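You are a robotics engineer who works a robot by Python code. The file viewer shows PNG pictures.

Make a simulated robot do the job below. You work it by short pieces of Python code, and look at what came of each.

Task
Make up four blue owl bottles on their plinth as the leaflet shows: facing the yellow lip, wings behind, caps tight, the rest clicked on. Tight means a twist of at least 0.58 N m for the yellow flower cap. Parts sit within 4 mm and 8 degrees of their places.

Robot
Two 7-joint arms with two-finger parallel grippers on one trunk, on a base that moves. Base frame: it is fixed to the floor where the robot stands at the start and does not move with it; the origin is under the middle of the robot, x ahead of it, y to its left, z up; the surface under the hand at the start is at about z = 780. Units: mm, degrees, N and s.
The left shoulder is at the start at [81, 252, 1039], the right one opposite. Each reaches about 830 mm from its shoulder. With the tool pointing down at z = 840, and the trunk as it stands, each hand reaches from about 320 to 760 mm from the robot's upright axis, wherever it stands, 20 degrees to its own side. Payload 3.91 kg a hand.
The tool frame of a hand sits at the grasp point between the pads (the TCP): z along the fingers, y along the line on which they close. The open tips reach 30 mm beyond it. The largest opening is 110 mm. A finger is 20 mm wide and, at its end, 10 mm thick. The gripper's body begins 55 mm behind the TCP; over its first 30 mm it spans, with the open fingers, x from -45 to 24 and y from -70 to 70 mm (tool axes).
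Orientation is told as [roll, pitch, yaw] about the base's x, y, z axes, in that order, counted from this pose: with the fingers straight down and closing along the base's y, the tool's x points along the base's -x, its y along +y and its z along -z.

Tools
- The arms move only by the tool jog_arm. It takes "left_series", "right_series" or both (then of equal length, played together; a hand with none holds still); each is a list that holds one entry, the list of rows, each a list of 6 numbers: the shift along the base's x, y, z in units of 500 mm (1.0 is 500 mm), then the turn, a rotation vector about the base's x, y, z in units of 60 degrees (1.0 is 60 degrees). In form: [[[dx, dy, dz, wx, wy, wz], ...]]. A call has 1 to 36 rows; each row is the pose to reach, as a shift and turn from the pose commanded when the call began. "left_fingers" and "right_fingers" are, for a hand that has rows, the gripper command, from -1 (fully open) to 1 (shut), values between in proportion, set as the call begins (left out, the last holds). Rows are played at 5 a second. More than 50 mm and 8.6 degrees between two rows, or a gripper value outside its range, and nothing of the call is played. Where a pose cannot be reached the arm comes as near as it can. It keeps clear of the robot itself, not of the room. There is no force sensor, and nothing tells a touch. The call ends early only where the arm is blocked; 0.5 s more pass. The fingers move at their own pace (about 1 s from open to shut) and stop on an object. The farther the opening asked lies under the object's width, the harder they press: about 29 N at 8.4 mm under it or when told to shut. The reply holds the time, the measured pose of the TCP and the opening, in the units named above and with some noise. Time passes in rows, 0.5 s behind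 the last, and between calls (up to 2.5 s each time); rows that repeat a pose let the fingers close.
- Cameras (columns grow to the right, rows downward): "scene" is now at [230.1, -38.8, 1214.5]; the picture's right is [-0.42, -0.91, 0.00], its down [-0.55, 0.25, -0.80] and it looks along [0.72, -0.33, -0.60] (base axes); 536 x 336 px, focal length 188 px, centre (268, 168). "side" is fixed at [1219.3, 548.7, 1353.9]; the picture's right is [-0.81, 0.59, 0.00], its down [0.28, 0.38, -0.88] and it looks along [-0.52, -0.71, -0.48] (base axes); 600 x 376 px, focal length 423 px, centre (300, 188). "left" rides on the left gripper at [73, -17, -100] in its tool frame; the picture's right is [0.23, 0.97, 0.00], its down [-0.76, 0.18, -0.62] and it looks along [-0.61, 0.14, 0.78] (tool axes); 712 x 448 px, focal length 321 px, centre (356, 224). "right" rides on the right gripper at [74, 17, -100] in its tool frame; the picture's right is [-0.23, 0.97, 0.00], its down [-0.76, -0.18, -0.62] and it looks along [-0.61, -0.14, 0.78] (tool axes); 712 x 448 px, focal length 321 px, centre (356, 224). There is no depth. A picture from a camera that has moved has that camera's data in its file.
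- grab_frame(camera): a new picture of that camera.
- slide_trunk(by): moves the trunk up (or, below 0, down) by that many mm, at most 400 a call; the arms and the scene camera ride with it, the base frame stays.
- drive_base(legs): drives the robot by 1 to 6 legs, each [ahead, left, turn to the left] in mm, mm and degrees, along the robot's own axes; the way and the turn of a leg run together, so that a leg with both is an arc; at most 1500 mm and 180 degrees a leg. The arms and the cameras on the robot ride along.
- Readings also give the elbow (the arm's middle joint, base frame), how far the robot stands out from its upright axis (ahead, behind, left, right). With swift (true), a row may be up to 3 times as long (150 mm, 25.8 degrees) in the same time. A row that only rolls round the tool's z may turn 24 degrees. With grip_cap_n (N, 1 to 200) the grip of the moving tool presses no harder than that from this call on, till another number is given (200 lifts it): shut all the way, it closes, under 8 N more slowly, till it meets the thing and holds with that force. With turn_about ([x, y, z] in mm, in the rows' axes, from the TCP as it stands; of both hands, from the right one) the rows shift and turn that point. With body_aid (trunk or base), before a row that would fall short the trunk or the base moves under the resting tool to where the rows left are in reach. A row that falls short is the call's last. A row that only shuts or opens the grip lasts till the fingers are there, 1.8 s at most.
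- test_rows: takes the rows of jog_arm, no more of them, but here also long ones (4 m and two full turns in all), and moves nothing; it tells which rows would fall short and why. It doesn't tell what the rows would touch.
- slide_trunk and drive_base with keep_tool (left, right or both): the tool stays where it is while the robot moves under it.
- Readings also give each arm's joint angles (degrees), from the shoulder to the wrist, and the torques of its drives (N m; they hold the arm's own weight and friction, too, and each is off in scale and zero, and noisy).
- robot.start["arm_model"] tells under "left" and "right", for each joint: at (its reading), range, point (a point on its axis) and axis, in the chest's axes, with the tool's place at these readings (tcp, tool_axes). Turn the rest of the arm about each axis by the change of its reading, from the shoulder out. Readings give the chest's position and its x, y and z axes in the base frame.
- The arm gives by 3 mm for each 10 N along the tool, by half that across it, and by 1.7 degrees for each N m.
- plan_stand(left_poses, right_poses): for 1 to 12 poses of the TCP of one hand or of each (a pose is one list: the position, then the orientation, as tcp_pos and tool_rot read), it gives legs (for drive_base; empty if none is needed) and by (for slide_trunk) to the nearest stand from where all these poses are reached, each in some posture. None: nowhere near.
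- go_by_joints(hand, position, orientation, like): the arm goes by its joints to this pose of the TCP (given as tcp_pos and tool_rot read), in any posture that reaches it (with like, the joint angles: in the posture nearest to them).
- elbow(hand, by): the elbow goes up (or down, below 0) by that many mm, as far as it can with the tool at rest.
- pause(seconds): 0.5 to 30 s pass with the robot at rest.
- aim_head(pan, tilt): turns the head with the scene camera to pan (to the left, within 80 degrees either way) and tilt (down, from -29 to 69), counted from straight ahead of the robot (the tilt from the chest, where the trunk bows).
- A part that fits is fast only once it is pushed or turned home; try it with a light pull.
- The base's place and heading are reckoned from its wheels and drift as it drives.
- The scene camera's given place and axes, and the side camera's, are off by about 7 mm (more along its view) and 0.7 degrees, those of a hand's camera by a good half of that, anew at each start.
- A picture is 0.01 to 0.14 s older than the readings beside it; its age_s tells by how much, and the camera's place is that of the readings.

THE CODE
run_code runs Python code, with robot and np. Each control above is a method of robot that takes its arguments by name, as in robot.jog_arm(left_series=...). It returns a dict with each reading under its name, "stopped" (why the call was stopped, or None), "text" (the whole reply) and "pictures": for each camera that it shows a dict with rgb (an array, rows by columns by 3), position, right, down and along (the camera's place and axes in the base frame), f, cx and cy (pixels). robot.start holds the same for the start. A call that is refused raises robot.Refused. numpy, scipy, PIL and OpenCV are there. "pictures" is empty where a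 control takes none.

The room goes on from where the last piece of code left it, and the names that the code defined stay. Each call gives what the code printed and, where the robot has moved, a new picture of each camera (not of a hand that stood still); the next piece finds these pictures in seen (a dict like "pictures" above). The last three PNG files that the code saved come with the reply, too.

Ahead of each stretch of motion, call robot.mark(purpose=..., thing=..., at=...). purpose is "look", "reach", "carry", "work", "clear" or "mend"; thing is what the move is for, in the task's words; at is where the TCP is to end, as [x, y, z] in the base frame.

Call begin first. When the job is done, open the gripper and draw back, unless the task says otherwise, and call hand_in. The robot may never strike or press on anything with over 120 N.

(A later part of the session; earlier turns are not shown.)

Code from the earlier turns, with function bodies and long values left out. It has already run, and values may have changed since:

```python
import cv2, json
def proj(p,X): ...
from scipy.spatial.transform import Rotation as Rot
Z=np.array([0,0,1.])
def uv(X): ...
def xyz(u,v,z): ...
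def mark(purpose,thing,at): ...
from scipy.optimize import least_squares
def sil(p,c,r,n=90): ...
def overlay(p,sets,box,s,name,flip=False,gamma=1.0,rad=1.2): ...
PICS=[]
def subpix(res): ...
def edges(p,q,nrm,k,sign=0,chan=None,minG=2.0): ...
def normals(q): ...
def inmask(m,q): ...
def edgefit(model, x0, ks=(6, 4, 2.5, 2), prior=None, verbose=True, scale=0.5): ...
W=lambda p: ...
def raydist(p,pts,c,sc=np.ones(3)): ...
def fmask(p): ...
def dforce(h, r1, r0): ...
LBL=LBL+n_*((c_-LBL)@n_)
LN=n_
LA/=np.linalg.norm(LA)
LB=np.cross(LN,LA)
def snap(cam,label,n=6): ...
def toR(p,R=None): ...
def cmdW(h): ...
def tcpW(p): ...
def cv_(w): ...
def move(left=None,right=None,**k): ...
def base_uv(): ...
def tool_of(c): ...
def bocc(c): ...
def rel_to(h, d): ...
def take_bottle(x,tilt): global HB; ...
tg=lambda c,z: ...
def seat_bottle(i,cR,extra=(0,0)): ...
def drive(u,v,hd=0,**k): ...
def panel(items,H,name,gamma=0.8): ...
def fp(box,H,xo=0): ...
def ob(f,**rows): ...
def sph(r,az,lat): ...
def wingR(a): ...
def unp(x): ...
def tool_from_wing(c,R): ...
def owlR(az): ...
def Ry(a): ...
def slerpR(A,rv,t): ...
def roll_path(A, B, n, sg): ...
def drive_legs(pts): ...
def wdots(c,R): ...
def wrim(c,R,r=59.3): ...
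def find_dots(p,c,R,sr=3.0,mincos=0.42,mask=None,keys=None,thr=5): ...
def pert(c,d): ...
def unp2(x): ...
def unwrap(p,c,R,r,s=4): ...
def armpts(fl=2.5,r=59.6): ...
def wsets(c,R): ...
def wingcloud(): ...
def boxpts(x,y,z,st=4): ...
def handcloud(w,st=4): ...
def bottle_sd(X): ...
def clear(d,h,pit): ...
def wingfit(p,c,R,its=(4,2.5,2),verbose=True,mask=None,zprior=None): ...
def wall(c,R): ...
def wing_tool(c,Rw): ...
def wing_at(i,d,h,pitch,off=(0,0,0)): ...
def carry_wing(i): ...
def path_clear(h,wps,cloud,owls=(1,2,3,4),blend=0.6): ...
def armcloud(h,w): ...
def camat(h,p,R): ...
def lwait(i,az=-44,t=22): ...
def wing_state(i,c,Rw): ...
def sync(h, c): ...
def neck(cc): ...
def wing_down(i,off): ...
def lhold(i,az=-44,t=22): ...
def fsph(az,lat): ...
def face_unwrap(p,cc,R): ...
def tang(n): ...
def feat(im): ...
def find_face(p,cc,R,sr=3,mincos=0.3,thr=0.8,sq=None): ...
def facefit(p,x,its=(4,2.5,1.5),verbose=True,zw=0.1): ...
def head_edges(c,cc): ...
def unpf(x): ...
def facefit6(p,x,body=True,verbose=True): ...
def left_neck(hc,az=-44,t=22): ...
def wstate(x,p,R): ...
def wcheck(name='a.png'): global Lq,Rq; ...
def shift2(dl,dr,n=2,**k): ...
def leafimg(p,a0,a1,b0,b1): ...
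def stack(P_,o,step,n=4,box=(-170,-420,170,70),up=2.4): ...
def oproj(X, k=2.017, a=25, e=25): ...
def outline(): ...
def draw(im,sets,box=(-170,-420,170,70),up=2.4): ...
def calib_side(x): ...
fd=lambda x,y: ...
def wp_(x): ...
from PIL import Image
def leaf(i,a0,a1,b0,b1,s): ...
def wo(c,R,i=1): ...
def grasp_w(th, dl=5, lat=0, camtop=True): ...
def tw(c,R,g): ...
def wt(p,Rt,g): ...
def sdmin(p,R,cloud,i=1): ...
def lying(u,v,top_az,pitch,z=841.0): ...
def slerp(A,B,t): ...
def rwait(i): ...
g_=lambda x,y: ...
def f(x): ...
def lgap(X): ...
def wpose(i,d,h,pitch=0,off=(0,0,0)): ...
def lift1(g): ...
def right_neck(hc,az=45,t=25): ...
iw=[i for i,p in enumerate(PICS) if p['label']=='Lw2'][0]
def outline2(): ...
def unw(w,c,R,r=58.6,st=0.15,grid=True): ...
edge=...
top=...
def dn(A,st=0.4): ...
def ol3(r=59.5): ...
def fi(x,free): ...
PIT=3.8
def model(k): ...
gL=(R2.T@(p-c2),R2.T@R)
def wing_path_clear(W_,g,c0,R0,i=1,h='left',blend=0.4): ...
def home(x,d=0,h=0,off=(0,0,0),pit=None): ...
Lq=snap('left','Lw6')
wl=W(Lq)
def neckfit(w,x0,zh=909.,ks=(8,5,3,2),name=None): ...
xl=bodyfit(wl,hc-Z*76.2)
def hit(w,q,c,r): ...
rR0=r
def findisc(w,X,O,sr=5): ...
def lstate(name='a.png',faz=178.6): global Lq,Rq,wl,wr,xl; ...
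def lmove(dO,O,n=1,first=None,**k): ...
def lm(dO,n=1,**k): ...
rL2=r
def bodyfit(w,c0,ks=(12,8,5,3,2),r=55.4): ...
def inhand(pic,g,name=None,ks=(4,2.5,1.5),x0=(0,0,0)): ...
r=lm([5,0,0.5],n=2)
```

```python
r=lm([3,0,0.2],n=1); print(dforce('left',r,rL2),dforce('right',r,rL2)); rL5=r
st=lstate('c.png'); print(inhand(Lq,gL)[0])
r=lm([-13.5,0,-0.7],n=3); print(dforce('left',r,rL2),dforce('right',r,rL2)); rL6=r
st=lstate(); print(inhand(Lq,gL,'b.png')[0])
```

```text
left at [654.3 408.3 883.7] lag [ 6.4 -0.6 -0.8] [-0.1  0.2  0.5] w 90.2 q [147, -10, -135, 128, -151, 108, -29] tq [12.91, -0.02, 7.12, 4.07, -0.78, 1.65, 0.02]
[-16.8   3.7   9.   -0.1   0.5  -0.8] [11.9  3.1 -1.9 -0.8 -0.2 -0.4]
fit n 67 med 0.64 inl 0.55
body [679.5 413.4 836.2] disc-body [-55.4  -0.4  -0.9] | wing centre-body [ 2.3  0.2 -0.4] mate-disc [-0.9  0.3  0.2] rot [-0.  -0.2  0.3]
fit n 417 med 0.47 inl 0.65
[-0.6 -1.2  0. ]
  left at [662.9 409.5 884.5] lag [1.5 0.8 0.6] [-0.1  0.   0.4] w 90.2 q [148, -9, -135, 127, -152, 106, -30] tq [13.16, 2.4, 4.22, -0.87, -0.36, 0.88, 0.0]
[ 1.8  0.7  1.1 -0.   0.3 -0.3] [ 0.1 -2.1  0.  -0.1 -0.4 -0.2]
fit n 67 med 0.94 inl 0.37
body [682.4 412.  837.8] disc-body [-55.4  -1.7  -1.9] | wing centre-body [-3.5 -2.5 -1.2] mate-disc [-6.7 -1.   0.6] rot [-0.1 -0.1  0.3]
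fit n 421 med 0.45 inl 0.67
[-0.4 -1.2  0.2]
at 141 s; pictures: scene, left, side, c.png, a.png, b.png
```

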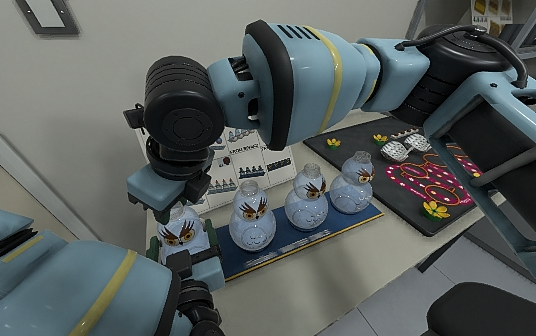

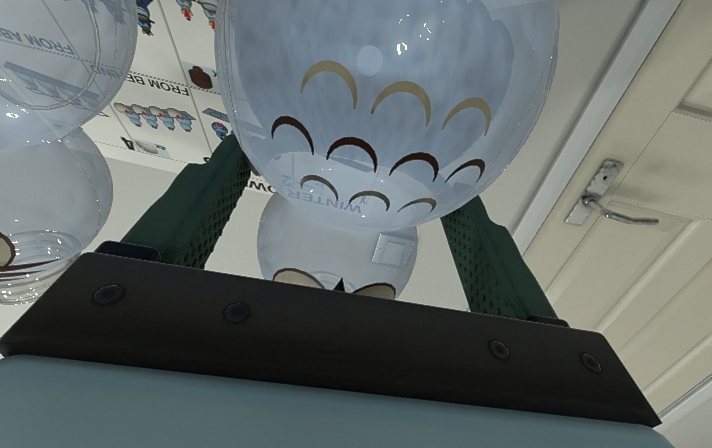

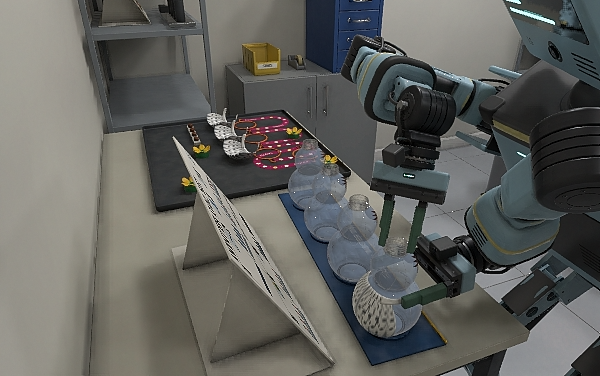

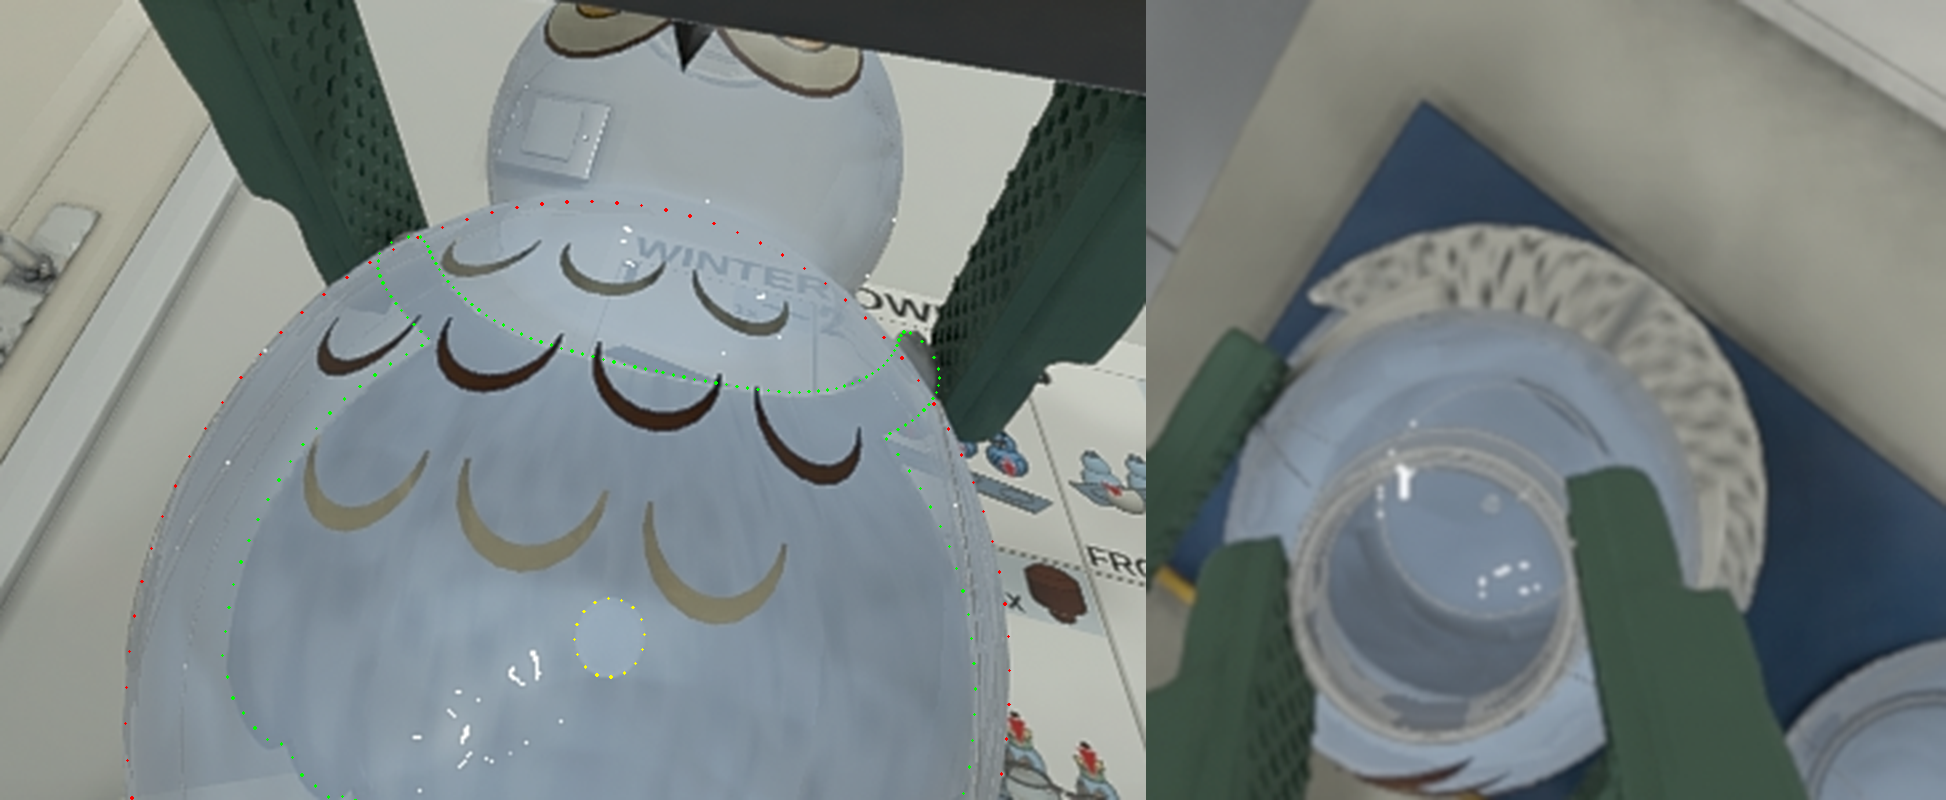

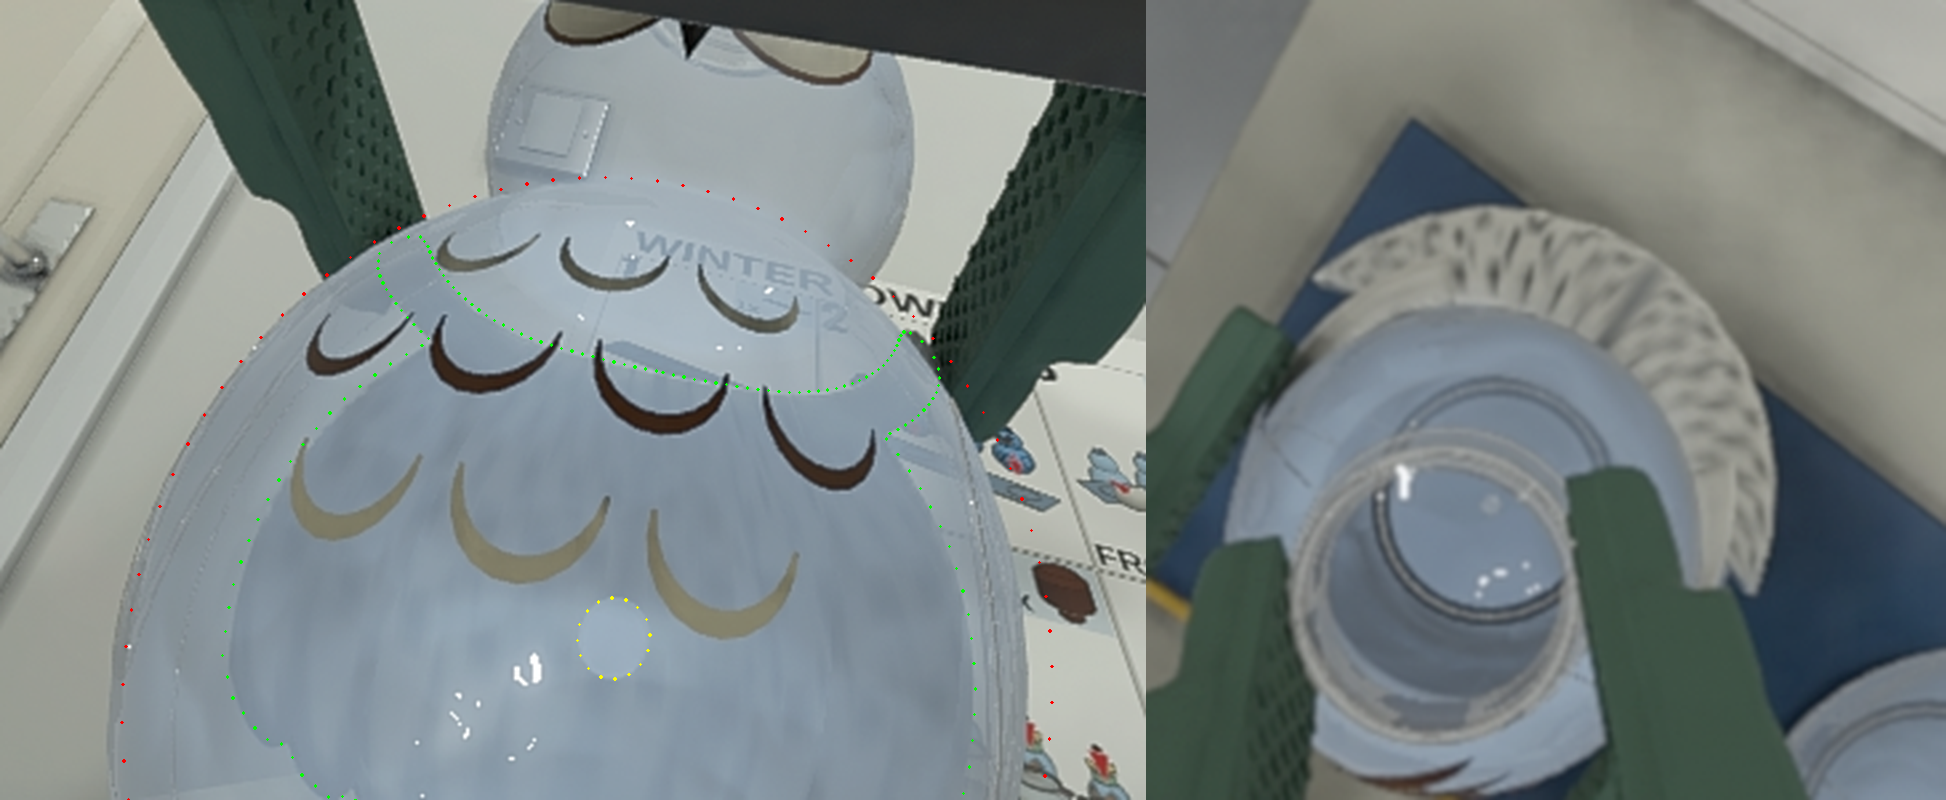

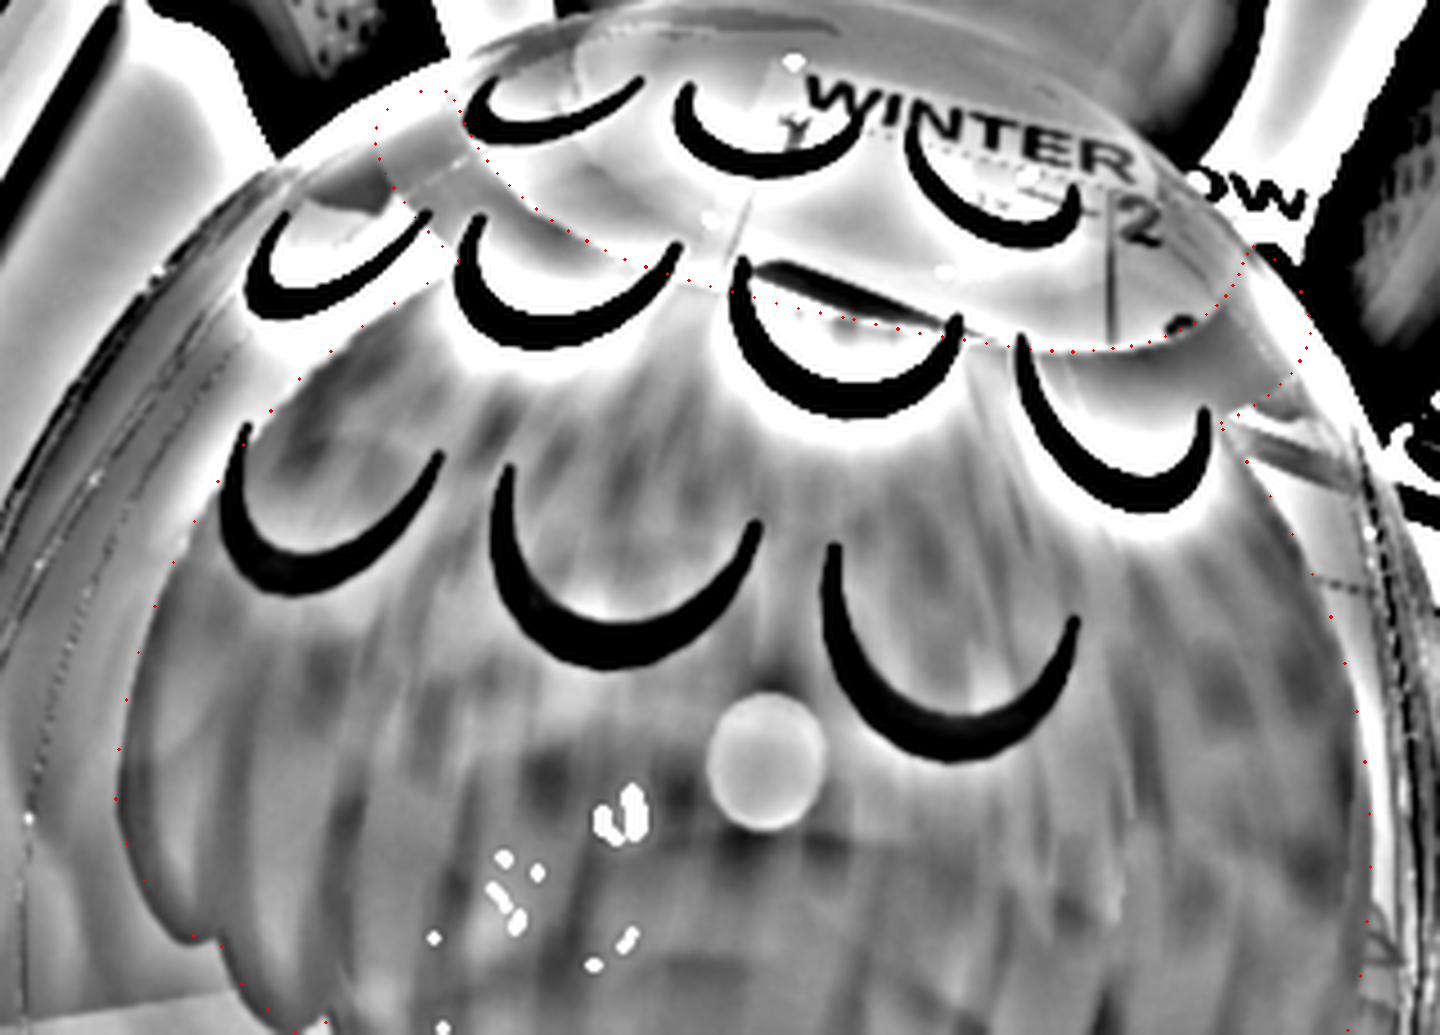

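```python
def bestleaf(a,b):
    out=[]
    for i,p in enumerate(PICS):
        if p['cam'] not in('left','right'): continue
        w=W(p); X=np.array([LBL+LA*(a+da)+LB*(b+db) for da in(-35,35) for db in(-20,20)]); d=X-w['position']
        if (d@w['along']).min()<=0: continue
        q=proj(w,X)
        if inmask(fmask({k:v for k,v in p.items() if k!='hide'}),q).all(): out.append((round(float(321/(d[0]@w['along'])*abs(d[0]@LN)/np.linalg.norm(d[0])),2),i,p['label']))
    return sorted(out)[::-1][:6]
print(bestleaf(160,55)); print(bestleaf(160,185))
```

```text
[(2.13, 102, 'Lw5'), (1.35, 7, 'L2'), (1.33, 8, 'L3'), (1.31, 108, 'Lq'), (1.31, 105, 'Lw6'), (1.22, 112, 'Lq')]
[(2.63, 121, 'Rq'), (2.6, 109, 'Rq'), (2.59, 115, 'Rq'), (2.59, 113, 'Rq'), (2.59, 111, 'Rq'), (2.59, 107, 'Rw7')]
at 141 s; pictures: none, as the robot has not moved
```

```python
iw3=[i for i,p in enumerate(PICS) if p['label']=='Lw'][0]
Image.fromarray(leaf(iw,105,210,20,90,15)).save('a.png')
Image.fromarray(leaf(8,105,210,20,120,12)).save('b.png')
Image.fromarray(leaf(7,105,210,145,260,11)).save('c.png')
```

```text
at 141 s; pictures: a.png, b.png, c.png
```

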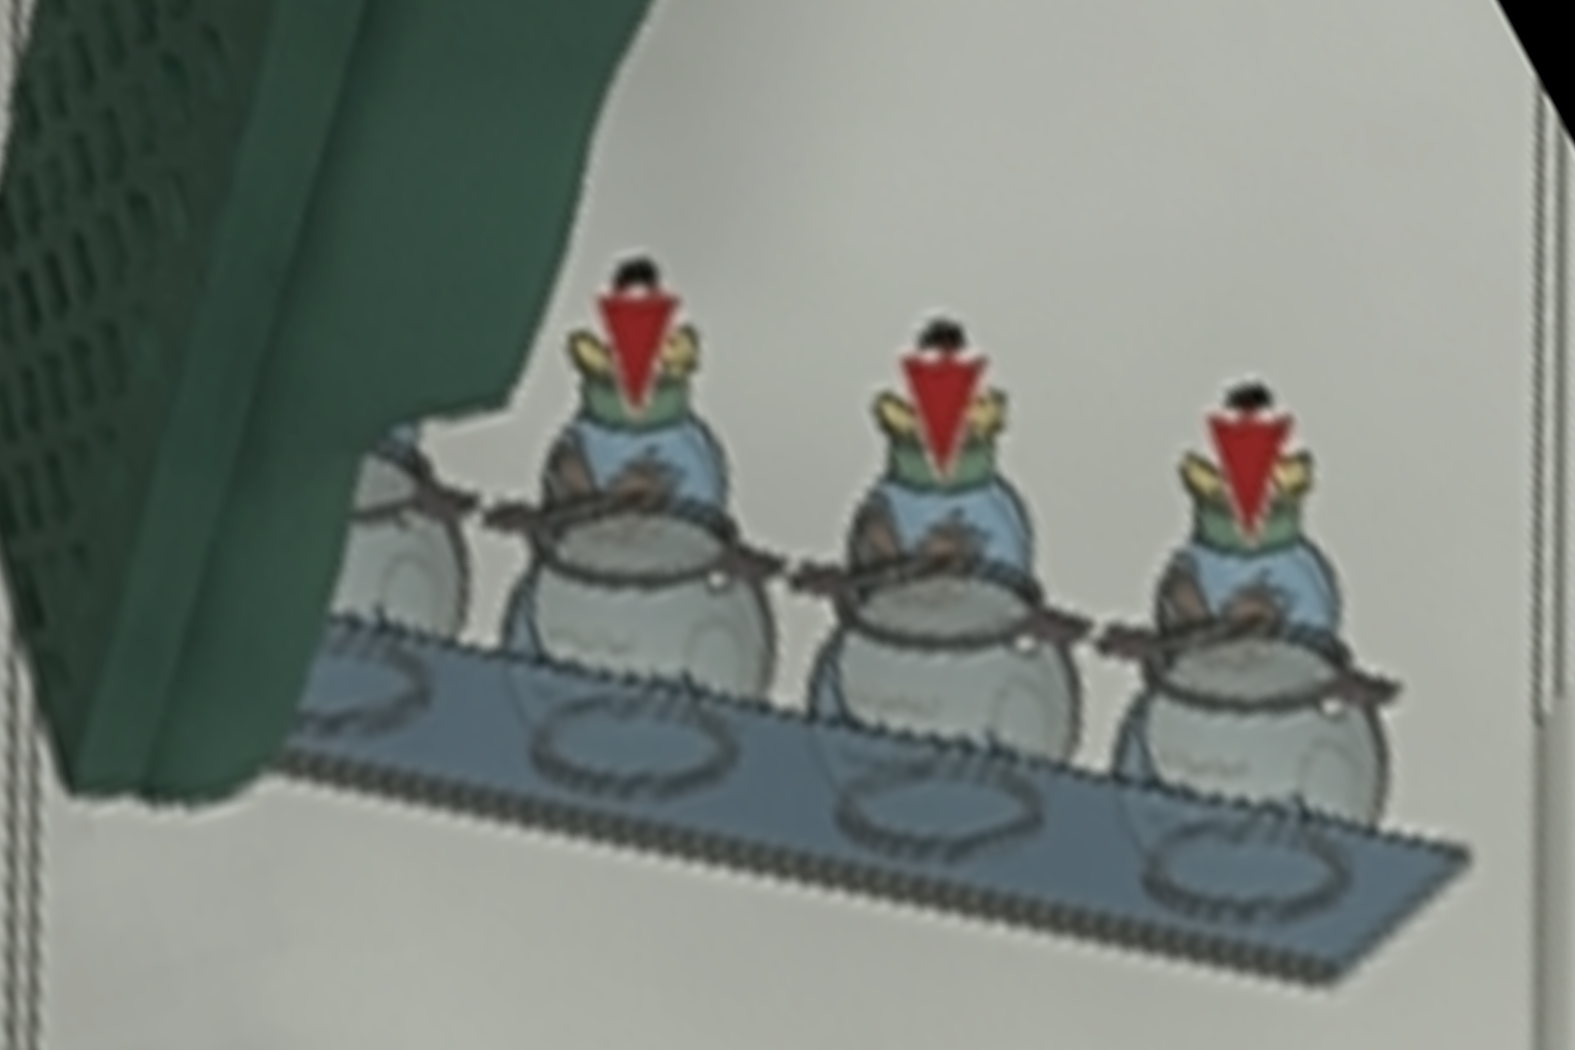

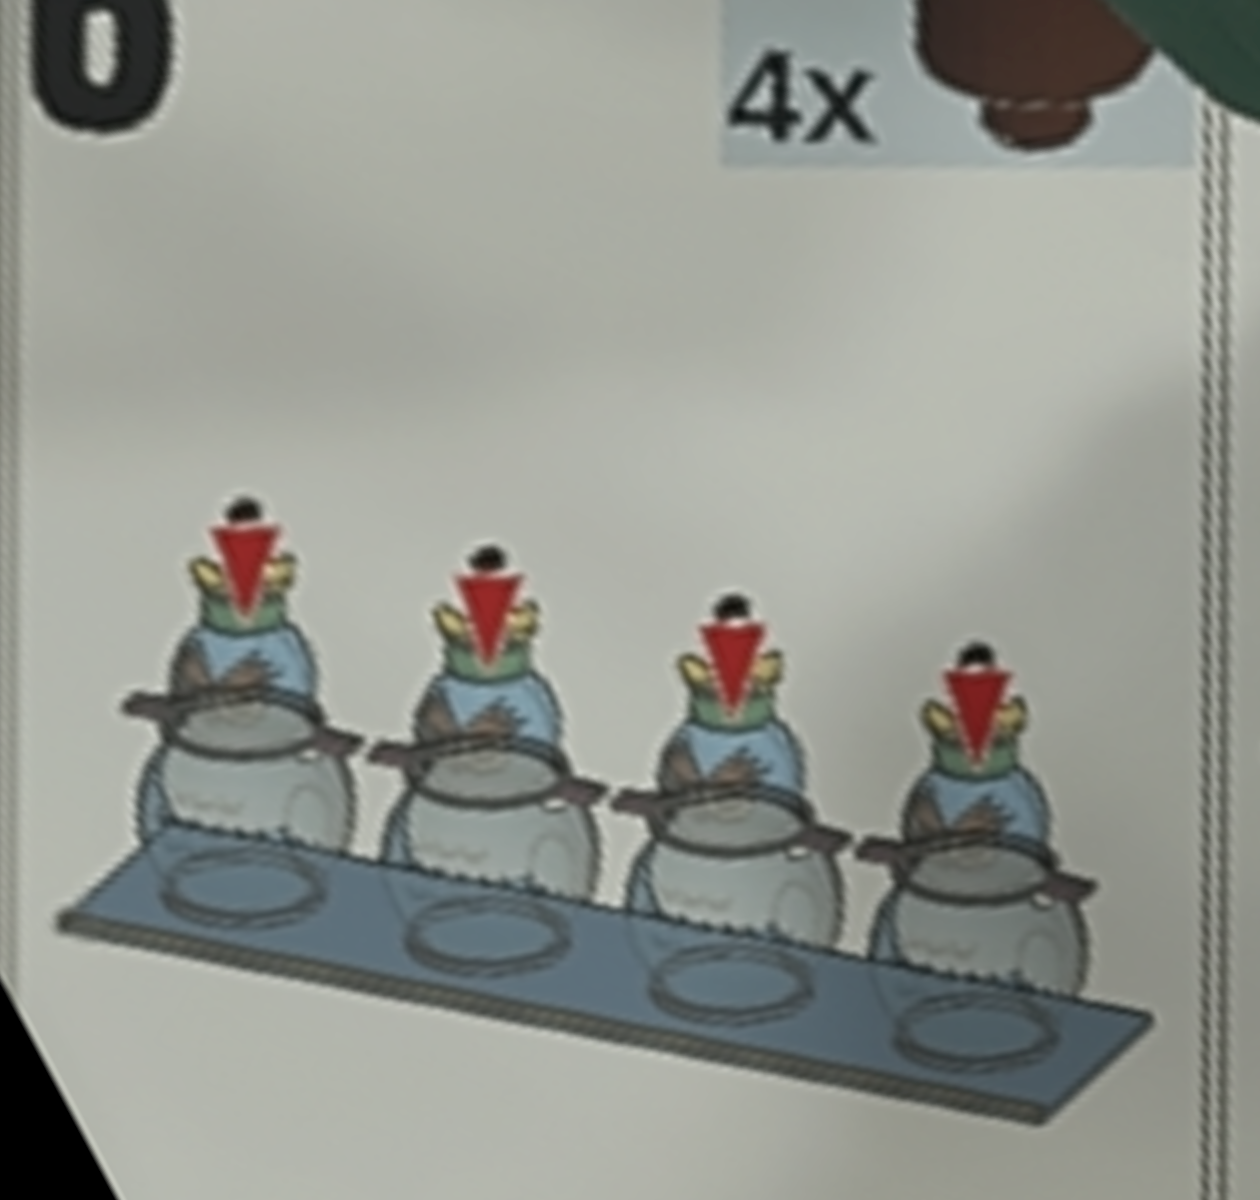

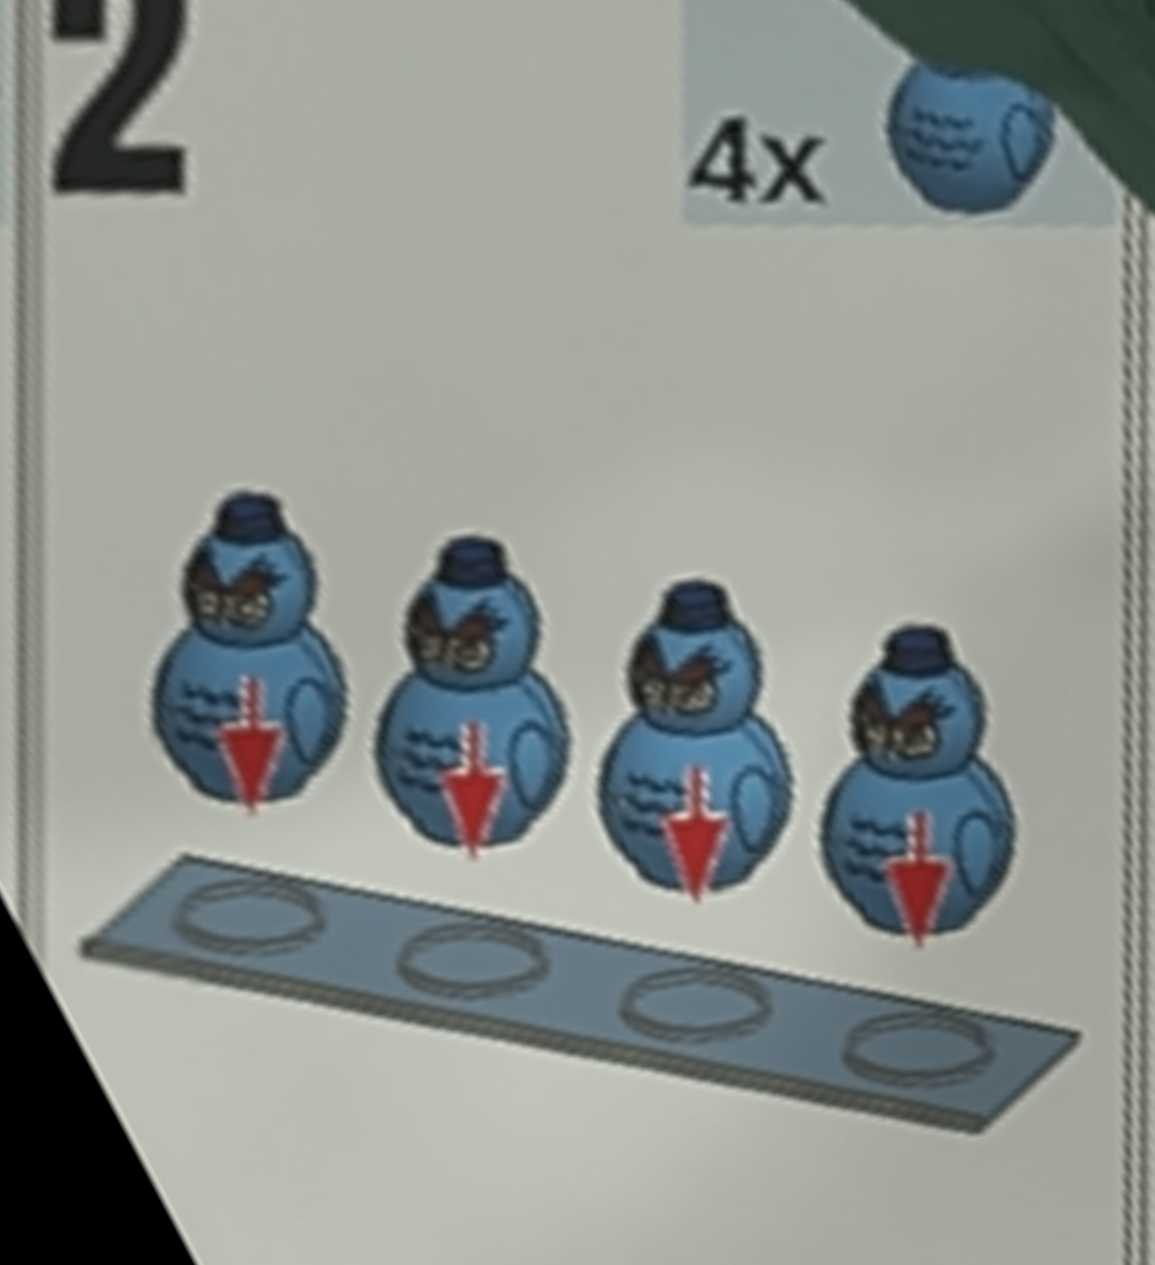

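```python
LQ=[p for p in PICS[104:] if p['cam']=='left']; print([p['label'] for p in LQ])
BR=55.7
yy,zz=np.meshgrid(np.arange(-42,42,0.2),np.arange(40,-20,-0.2)); xx=np.sqrt(np.maximum(BR**2-yy**2-zz**2,1)); BG=np.stack([xx,yy,zz],-1)
def belly(w,c,R):
    q=proj(w,c+BG@R.T).astype(np.float32); a=cv2.remap(np.asarray(w['rgb'],np.float32),q[...,0]-.5,q[...,1]-.5,cv2.INTER_CUBIC)
    return a,(a[...,0]-a[...,2])/(a.sum(2)/3+20)
def bodyfit(w,c0,ks=(8,5,3,2),r=55.5,verbose=False):
    mk=cv2.erode(fmask({k:v for k,v in w.items() if k!='hide'}),np.ones((5,5),np.uint8))
    def md(x):
        c=xyz(*x); B=sil(w,c,r,180); return [(w,B,inmask(mk,proj(w,B))&(B[:,2]>c[2]-35),{})]
    return edgefit(md,uv(c0),ks=ks,verbose=verbose)
ims=[]
for p_,c0 in ((LQ[1],(682.9,412.1,835.6)),(LQ[2],(682.4,413.2,836.1)),(LQ[4],(683.5,413.2,836.3))):
    w=W(p_); x=bodyfit(w,xyz(*c0),ks=(4,3,2),verbose=True); print(x); a,m=belly(w,xyz(*x),owlR(178.6)); ims.append(a.clip(0,255).astype(np.uint8)); ims.append(np.repeat(((m+0.4)*300).clip(0,255).astype(np.uint8)[...,None],3,2))
Image.fromarray(np.vstack([np.hstack(ims[0::2]),np.hstack(ims[1::2])])).save('a.png')
```

```text
['Lw6', 'Lq', 'Lq', 'Lq', 'Lq', 'Lq', 'Lq', 'Lq', 'Lq']
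fit n 64 med 0.69 inl 0.5
[683.1 412.1 835.6]
fit n 76 med 0.53 inl 0.59
[682.6 413.2 836. ]
fit n 73 med 0.62 inl 0.53
[684.3 413.7 837.5]
at 141 s; pictures: a.png
```

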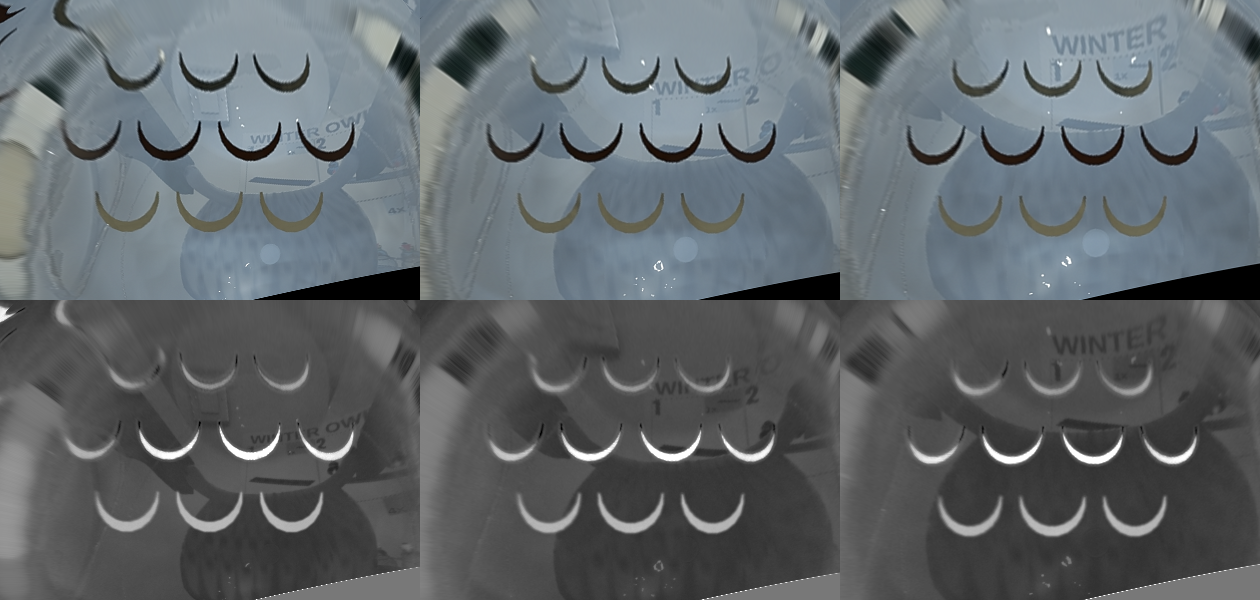

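```python
w=W(LQ[2]); cref=xyz(682.6,413.2,836.0); a,_=belly(w,cref,owlR(178.6))
def bfeat(a): g=np.log(a[...,2]+15); return np.minimum(g-cv2.medianBlur((g*40).clip(0,255).astype(np.uint8),41).astype(np.float32)/40,0).astype(np.float32)
Fb=bfeat(a); MC=[(139,76),(211,76),(283,76),(95,143),(170,143),(250,143),(327,143),(129,213),(210,213),(292,213)]
BT=[Fb[y-24:y+25,x-36:x+37].copy() for x,y in MC]; BP=np.array([BG[y,x] for x,y in MC])
def bottle6(w,c,R,verbose=True,silw=1.0):
    DP=np.array([-56.0,0,-0.3])
    for sr in (24,10,5):
        a,_=belly(w,c,R); F=np.pad(bfeat(a),30); q=[];P=[]
        for (x,y),T,p3 in zip(MC,BT,BP):
            xy,sc=subpix(cv2.matchTemplate(F[y+6-sr:y+55+sr,x-6-sr:x+67+sr],T,cv2.TM_CCOEFF_NORMED))
            if xy is None or sc<0.6: continue
            Y=p3[1]+(xy[0]-sr)*0.2; Zz=p3[2]-(xy[1]-sr)*0.2; q.append(proj(w,(c+R@np.array([np.sqrt(BR**2-Y*Y-Zz*Zz),Y,Zz]))[None])[0]); P.append(p3)
        D=findisc(w,c+R@DP,R); q.append(proj(w,D[None])[0]); P.append(DP); q=np.array(q);P=np.array(P); wg=np.ones(len(P)); wg[-1]=2.5
        B=sil(w,c,55.5,120); qb=proj(w,B); n=normals(qb); off,ok,_=edges(w,qb,n,3,minG=3); ok&=inmask(cv2.erode(fmask({k:v for k,v in w.items() if k!='hide'}),np.ones((5,5),np.uint8)),qb)&(B[:,2]>c[2]-35); be=(qb+off[:,None]*n)[ok]
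        def f(x):
            cc=c+x[:3]; RR=Rot.from_rotvec(np.radians(x[3:])).as_matrix()@R
            return np.r_[((proj(w,cc+P@RR.T)-q)*wg[:,None]).ravel()/0.4,(raydist(w,be,cc)-55.5)/0.6*silw if len(be) and sr<20 else [],x/10]
        s=least_squares(f,np.zeros(6),loss='soft_l1'); c=c+s.x[:3]; R=Rot.from_rotvec(np.radians(s.x[3:])).as_matrix()@R
    if verbose: print('marks',len(P)-1,'rms',round(float(np.sqrt((s.fun[:2*len(P)]**2).mean()))*.4,2),'body',np.round(uv(c),1),'tilt',np.round(np.degrees(Rot.from_matrix(owlR(177.75).T@R).as_rotvec()),1),end=' ')
    return c,R
def relstate(pic,cb,Rb,g,verbose=True):
    w=W(pic); cb,Rb=bottle6(w,cb,Rb,verbose); x,cc,RR=inhand(pic,g)
    # take out the outline fit's standing bias
    p,R=tcpW(pic); c,Rw_=wt(p,R,g); piv=np.array([-2,0,38.5]); Rr=Ry(x[0]+1.15); cc=c+Rw_@(piv-Rr@piv+np.array([x[1]+1.03,0,x[2]-0.3])); RR=Rw_@Rr
    M=cc+RR@Ry(-PIT)@np.array([-58.6,0,0]); e=Rb.T@(cc-cb); m=Rb.T@(M-cb); ro=np.degrees(Rot.from_matrix(Rb.T@RR@Ry(-PIT)).as_rotvec())
    if verbose: print('| centre',np.round(e,1),'back',np.round(m[1:],1),'rot',np.round(ro,1))
    return cb,Rb,cc,RR,e,m,ro
import io,contextlib
_ih=inhand
def inhand(*a,**k):
    with contextlib.redirect_stdout(io.StringIO()): return _ih(*a,**k)
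cb,Rb=cref,owlR(178.6)
for p_ in LQ: out=relstate(p_,cb,Rb,gL); cb,Rb=out[:2]
```

```text
code138:2: RuntimeWarning: invalid value encountered in log
  def bfeat(a): g=np.log(a[...,2]+15); return np.minimum(g-cv2.medianBlur((g*40).clip(0,255).astype(np.uint8),41).astype(np.float32)/40,0).astype(np.float32)
code138:2: RuntimeWarning: invalid value encountered in cast
  def bfeat(a): g=np.log(a[...,2]+15); return np.minimum(g-cv2.medianBlur((g*40).clip(0,255).astype(np.uint8),41).astype(np.float32)/40,0).astype(np.float32)
marks 10 rms 0.11 body [682.7 412.4 836.1] tilt [ 0.1 -0.2  0.8] | centre [-29.9   1.6  -2.4] back [ 1.7 -2.1] rot [-0.2  0.3 -0.1]
marks 10 rms 0.1 body [683.  412.3 835.7] tilt [ 0.  -0.2  0.8] | centre [-29.4   1.5  -1.9] back [ 1.6 -1.5] rot [-0.1  0.4 -0.1]
marks 10 rms 0.05 body [682.5 413.1 835.9] tilt [-0.  -0.1  0.7] | centre [-11.3   1.6  -1.7] back [ 1.7 -1.6] rot [-0.1  0.1 -0.1]
marks 10 rms 0.04 body [682.5 412.7 836.7] tilt [-0.  -0.   0.8] | centre [-8.6  0.6 -1.3] back [ 0.8 -1.2] rot [-0.2  0.1 -0.2]
marks 10 rms 0.05 body [683.8 413.7 836.7] tilt [ 0.1 -0.1  1.2] | centre [-0.5 -0.8  0.6] back [-0.5  0.4] rot [-0.1 -0.2 -0.3]
marks 10 rms 0.05 body [684.  412.  836.7] tilt [-0.  -0.1  1.1] | centre [ 1.3 -0.2 -0.1] back [-0.   0.7] rot [ 0.   0.8 -0.2]
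marks 10 rms 0.05 body [682.  413.6 836.6] tilt [-0.  -0.2  1.3] | centre [ 1.5  0.2 -0.8] back [0.5 0. ] rot [ 0.   0.8 -0.2]
marks 10 rms 0.05 body [679.1 413.4 836.5] tilt [ 0.  -0.9  1.3] | centre [ 1.2  0.2 -1. ] back [0.3 0.2] rot [-0.1  1.2 -0.1]
marks 10 rms 0.05 body [684.3 413.7 836.6] tilt [-0.1 -0.2  1. ] | centre [-2.4 -0.7 -0.1] back [-0.8  0.8] rot [0.  0.8 0.1]
at 141 s; pictures: none, as the robot has not moved
```

```python
def measure(h='left',g=None,name=None):
    global Hq,RS
    Hq=snap(h,'Hq'); RS=relstate(Hq,RS[0],RS[1],g or gL)
    if name:
        w=W(Hq); overlay(w,[sil(w,RS[0],55.5),RS[2]+ol3(59.2)[::8]@RS[3].T,RS[0]+BP@RS[1].T],(170,0,600,320),2.5,name,True,0.8)
    return RS
def wing_to(d,off=(0,0),pit=0,h='left',gain=1.0):
    # commanded tool pose that takes the wing from its measured place to d behind home
    cb,Rb,cc,RR=RS[:4]; ct=cb+Rb@np.array([-d,off[0],off[1]]); Rt=Rb@Ry(PIT+pit); B=Rt@RR.T
    p,R=tcpW(Hq); pn=ct+B@(p-cc); pc,Rc=cmdW(h); return pc+(pn-p),B@Rc
RS=out; measure(); O=RS[1]
t1=wing_to(35.5,pit=-0.2); print(uv(t1[0]-cmdW('left')[0]))
pr,Rr=cmdW('right')
mark('mend','wings',toR(t1[0]))
r=move(left=[t1+(12,)],right=[(pr-Z*4,Rr,2)],free={'left':False,'right':False},blend=0.3); print(dforce('left',r,rL6),dforce('right',r,rR0)); rM0=r
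_=measure(name='a.png')
```

```text
marks 10 rms 0.05 body [684.3 413.7 836.6] tilt [-0.1 -0.2  1. ] | centre [-2.3 -0.7 -0.2] back [-0.8  0.7] rot [0.  0.9 0.1]
[34.1 -1.4  0.5]
  left at [695.4 407.4 884.6] lag [-0.1  0.1  0.2] [-0.   0.1  0.1] w 90.2 q [149, -7, -137, 122, -154, 99, -32] tq [13.12, 1.97, 4.07, -1.0, -0.49, 0.62, 0.09]
  right at [673.9 400.2 976.6] lag [-2.   0.  10.3] [ 0.5 -0.5  0.1] w 34.1 q [145, 23, -95, 109, 92, -67, -137] tq [7.89, -1.22, 1.19, 0.91, 0.88, -1.87, -0.03]
[ 1.  -0.6 -1.2 -0.1 -0.1 -0.1] [ -2.5  -3.6 -15.   -0.3   0.2   0.1]
marks 10 rms 0.11 body [682.4 413.6 835.6] tilt [-0.1  0.1  0.9] | centre [-35.9   0.6   0.5] back [ 0.7 -0.2] rot [ 0.  -0.6 -0.1]
at 142 s; pictures: scene, left, side, a.png
```

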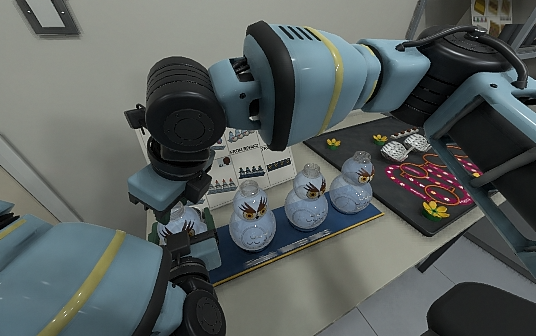

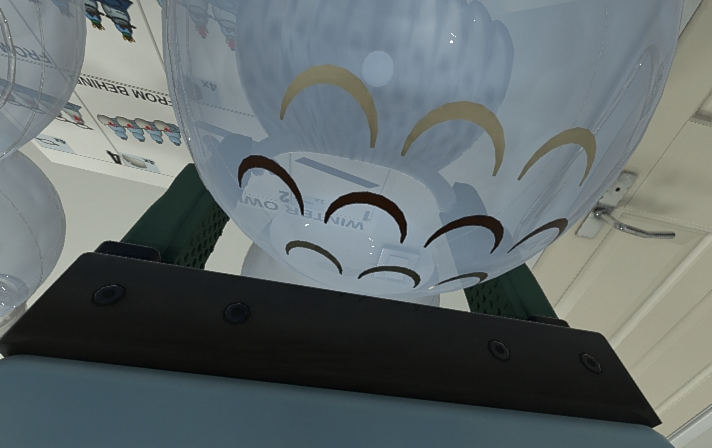

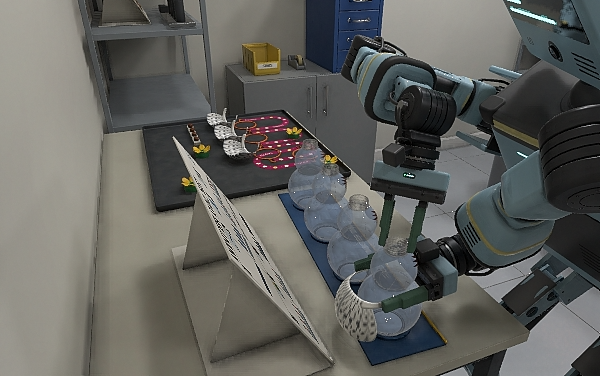

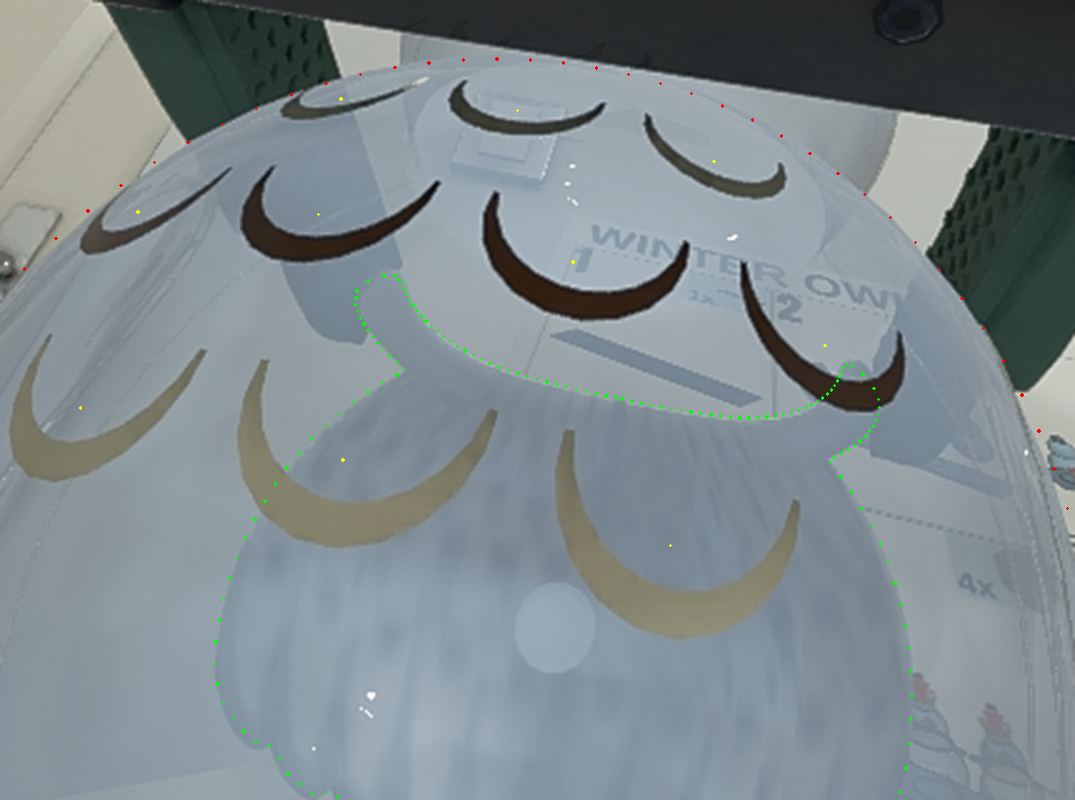

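```python
def wstep(d,off=(0,0),pit=0,n=None,h='left',ref=None,spd=8,name=None):
    t1=wing_to(d,off,pit,h); r=move(**{h:[t1+(spd,)]},free=False,blend=0.0)
    o='right' if h=='left' else 'left'; print('   F',dforce(h,r,ref or rM0)[:3],'other',dforce(o,r,ref or rM0)[:3]); measure(h,name=name); return r
r=wstep(39.5,(0,-0.3))
```

```text
left at [695.9 408.1 884.6] lag [-2.7  0.3  1.3] [0.1 0.3 0.3] w 90.2 q [148, -7, -137, 122, -154, 99, -32] tq [14.26, 3.2, 2.97, -2.87, -0.6, 0.73, -0.03]
   F [ 6.8  0.4 -0.3] other [-3.4  0.7  0.9]
marks 10 rms 0.12 body [682.7 414.2 835.5] tilt [-0.4  0.1  1. ] | centre [-36.5   0.5   0.6] back [0.5 0.5] rot [ 0.2 -0.  -0. ]
at 143 s; pictures: scene, side
```

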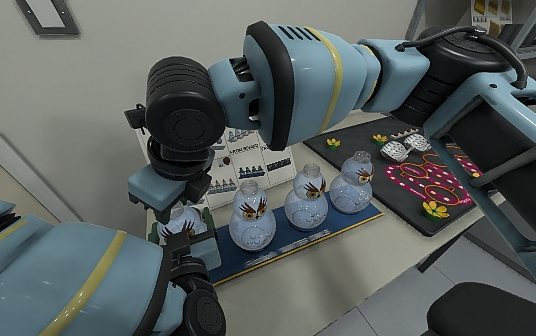

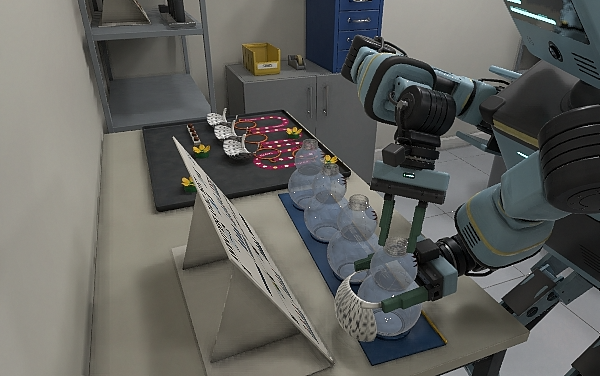

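```python
mark('work','wings',toR(wing_to(-1.3)[0]))
r=wstep(25,(0.2,0.2))
r=wstep(18.5,(0,0))
r=wstep(10,(0,0))
```

```text
left at [686.8 408.9 883.5] lag [-0.3  0.8  0.5] [-0.1  0.   0.3] w 90.2 q [148, -8, -137, 123, -153, 101, -31] tq [13.04, 1.22, 4.89, -1.24, -0.5, 0.8, 0.07]
   F [-1.3 -2.9  0.2] other [0.  1.  0.3]
marks 10 rms 0.08 body [682.  413.1 835.4] tilt [-0.1 -0.1  0.8] | centre [-28.3  -1.5  -0.1] back [-1.8  0.3] rot [-0.1  0.4  0.3]
  left at [677.1 407.8 883.3] lag [-0.6  0.7  0.1] [0.3 0.1 0.1] w 90.2 q [148, -8, -136, 125, -153, 102, -31] tq [12.74, 1.74, 4.29, -0.66, -0.57, 0.92, 0.1]
   F [-2.2  0.  -0.2] other [-0.1  0.   0.2]
marks 10 rms 0.05 body [681.7 412.8 835.4] tilt [-0.1 -0.1  0.9] | centre [-18.   -0.4  -0.4] back [-0.1 -0.7] rot [-0.4 -0.4 -0.3]
  left at [669.9 406.8 883.5] lag [ 0.6 -0.2  0. ] [-0.   0.1  0.2] w 90.2 q [148, -9, -135, 125, -152, 104, -30] tq [12.53, 1.75, 4.01, -0.08, -0.51, 0.8, 0.03]
   F [-3.   1.4 -0.3] other [-1.3  0.6 -0.2]
marks 10 rms 0.07 body [681.9 413.5 835.7] tilt [-0.1  0.   0.7] | centre [-11.4   1.9  -0.5] back [ 1.6 -0.3] rot [0.4 0.1 0.3]
at 146 s; pictures: scene, left, side
```

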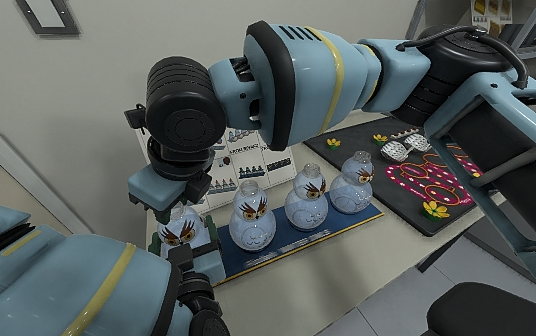

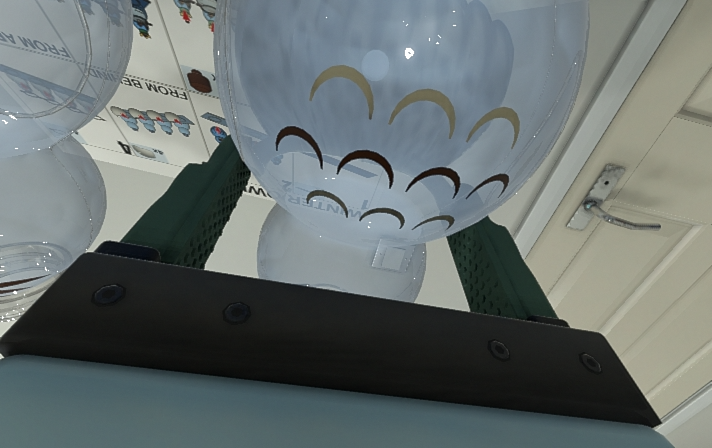

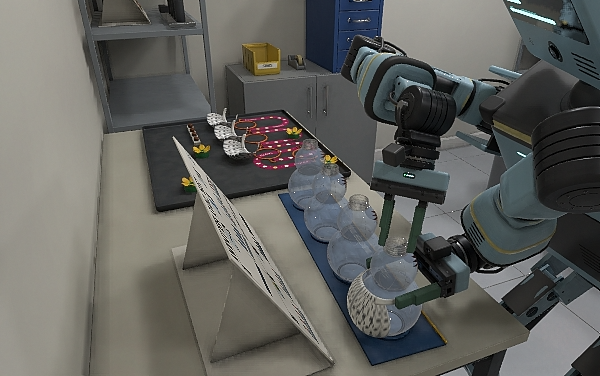

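```python
r=wstep(4,(0.8,0))
e=RS[5]
r=wstep(-2.5,(e[1]*0.5,e[2]*0.5))
```

```text
left at [662.3 407.4 885.1] lag [ 0.2 -0.7  1.1] [ 0.1 -0.3  0. ] w 90.2 q [148, -9, -135, 127, -152, 106, -30] tq [13.1, 1.58, 3.93, -0.82, -0.53, 0.85, 0.04]
   F [-1.2  0.2 -0.4] other [-0.   2.2 -0.3]
marks 10 rms 0.05 body [682.2 412.8 836.9] tilt [-0.2  0.   0.7] | centre [-3.8  0.6 -0.1] back [0.8 0.6] rot [-0.   0.7 -0.2]
  left at [657.6 408.3 884.1] lag [ 1.3 -0.  -0.6] [-0.2  0.   0.1] w 90.2 q [148, -9, -135, 127, -151, 106, -30] tq [13.56, 2.27, 5.38, 0.61, -0.76, 1.43, -0.11]
   F [-6.7  2.2  5.9] other [ 2.2  1.2 -0.1]
marks 10 rms 0.07 body [682.3 413.2 835.6] tilt [-0.1 -0.1  0.8] | centre [ 1.5  0.3 -0.2] back [0.2 0.3] rot [0.1 0.5 0.1]
at 147 s; pictures: scene, left, side
```

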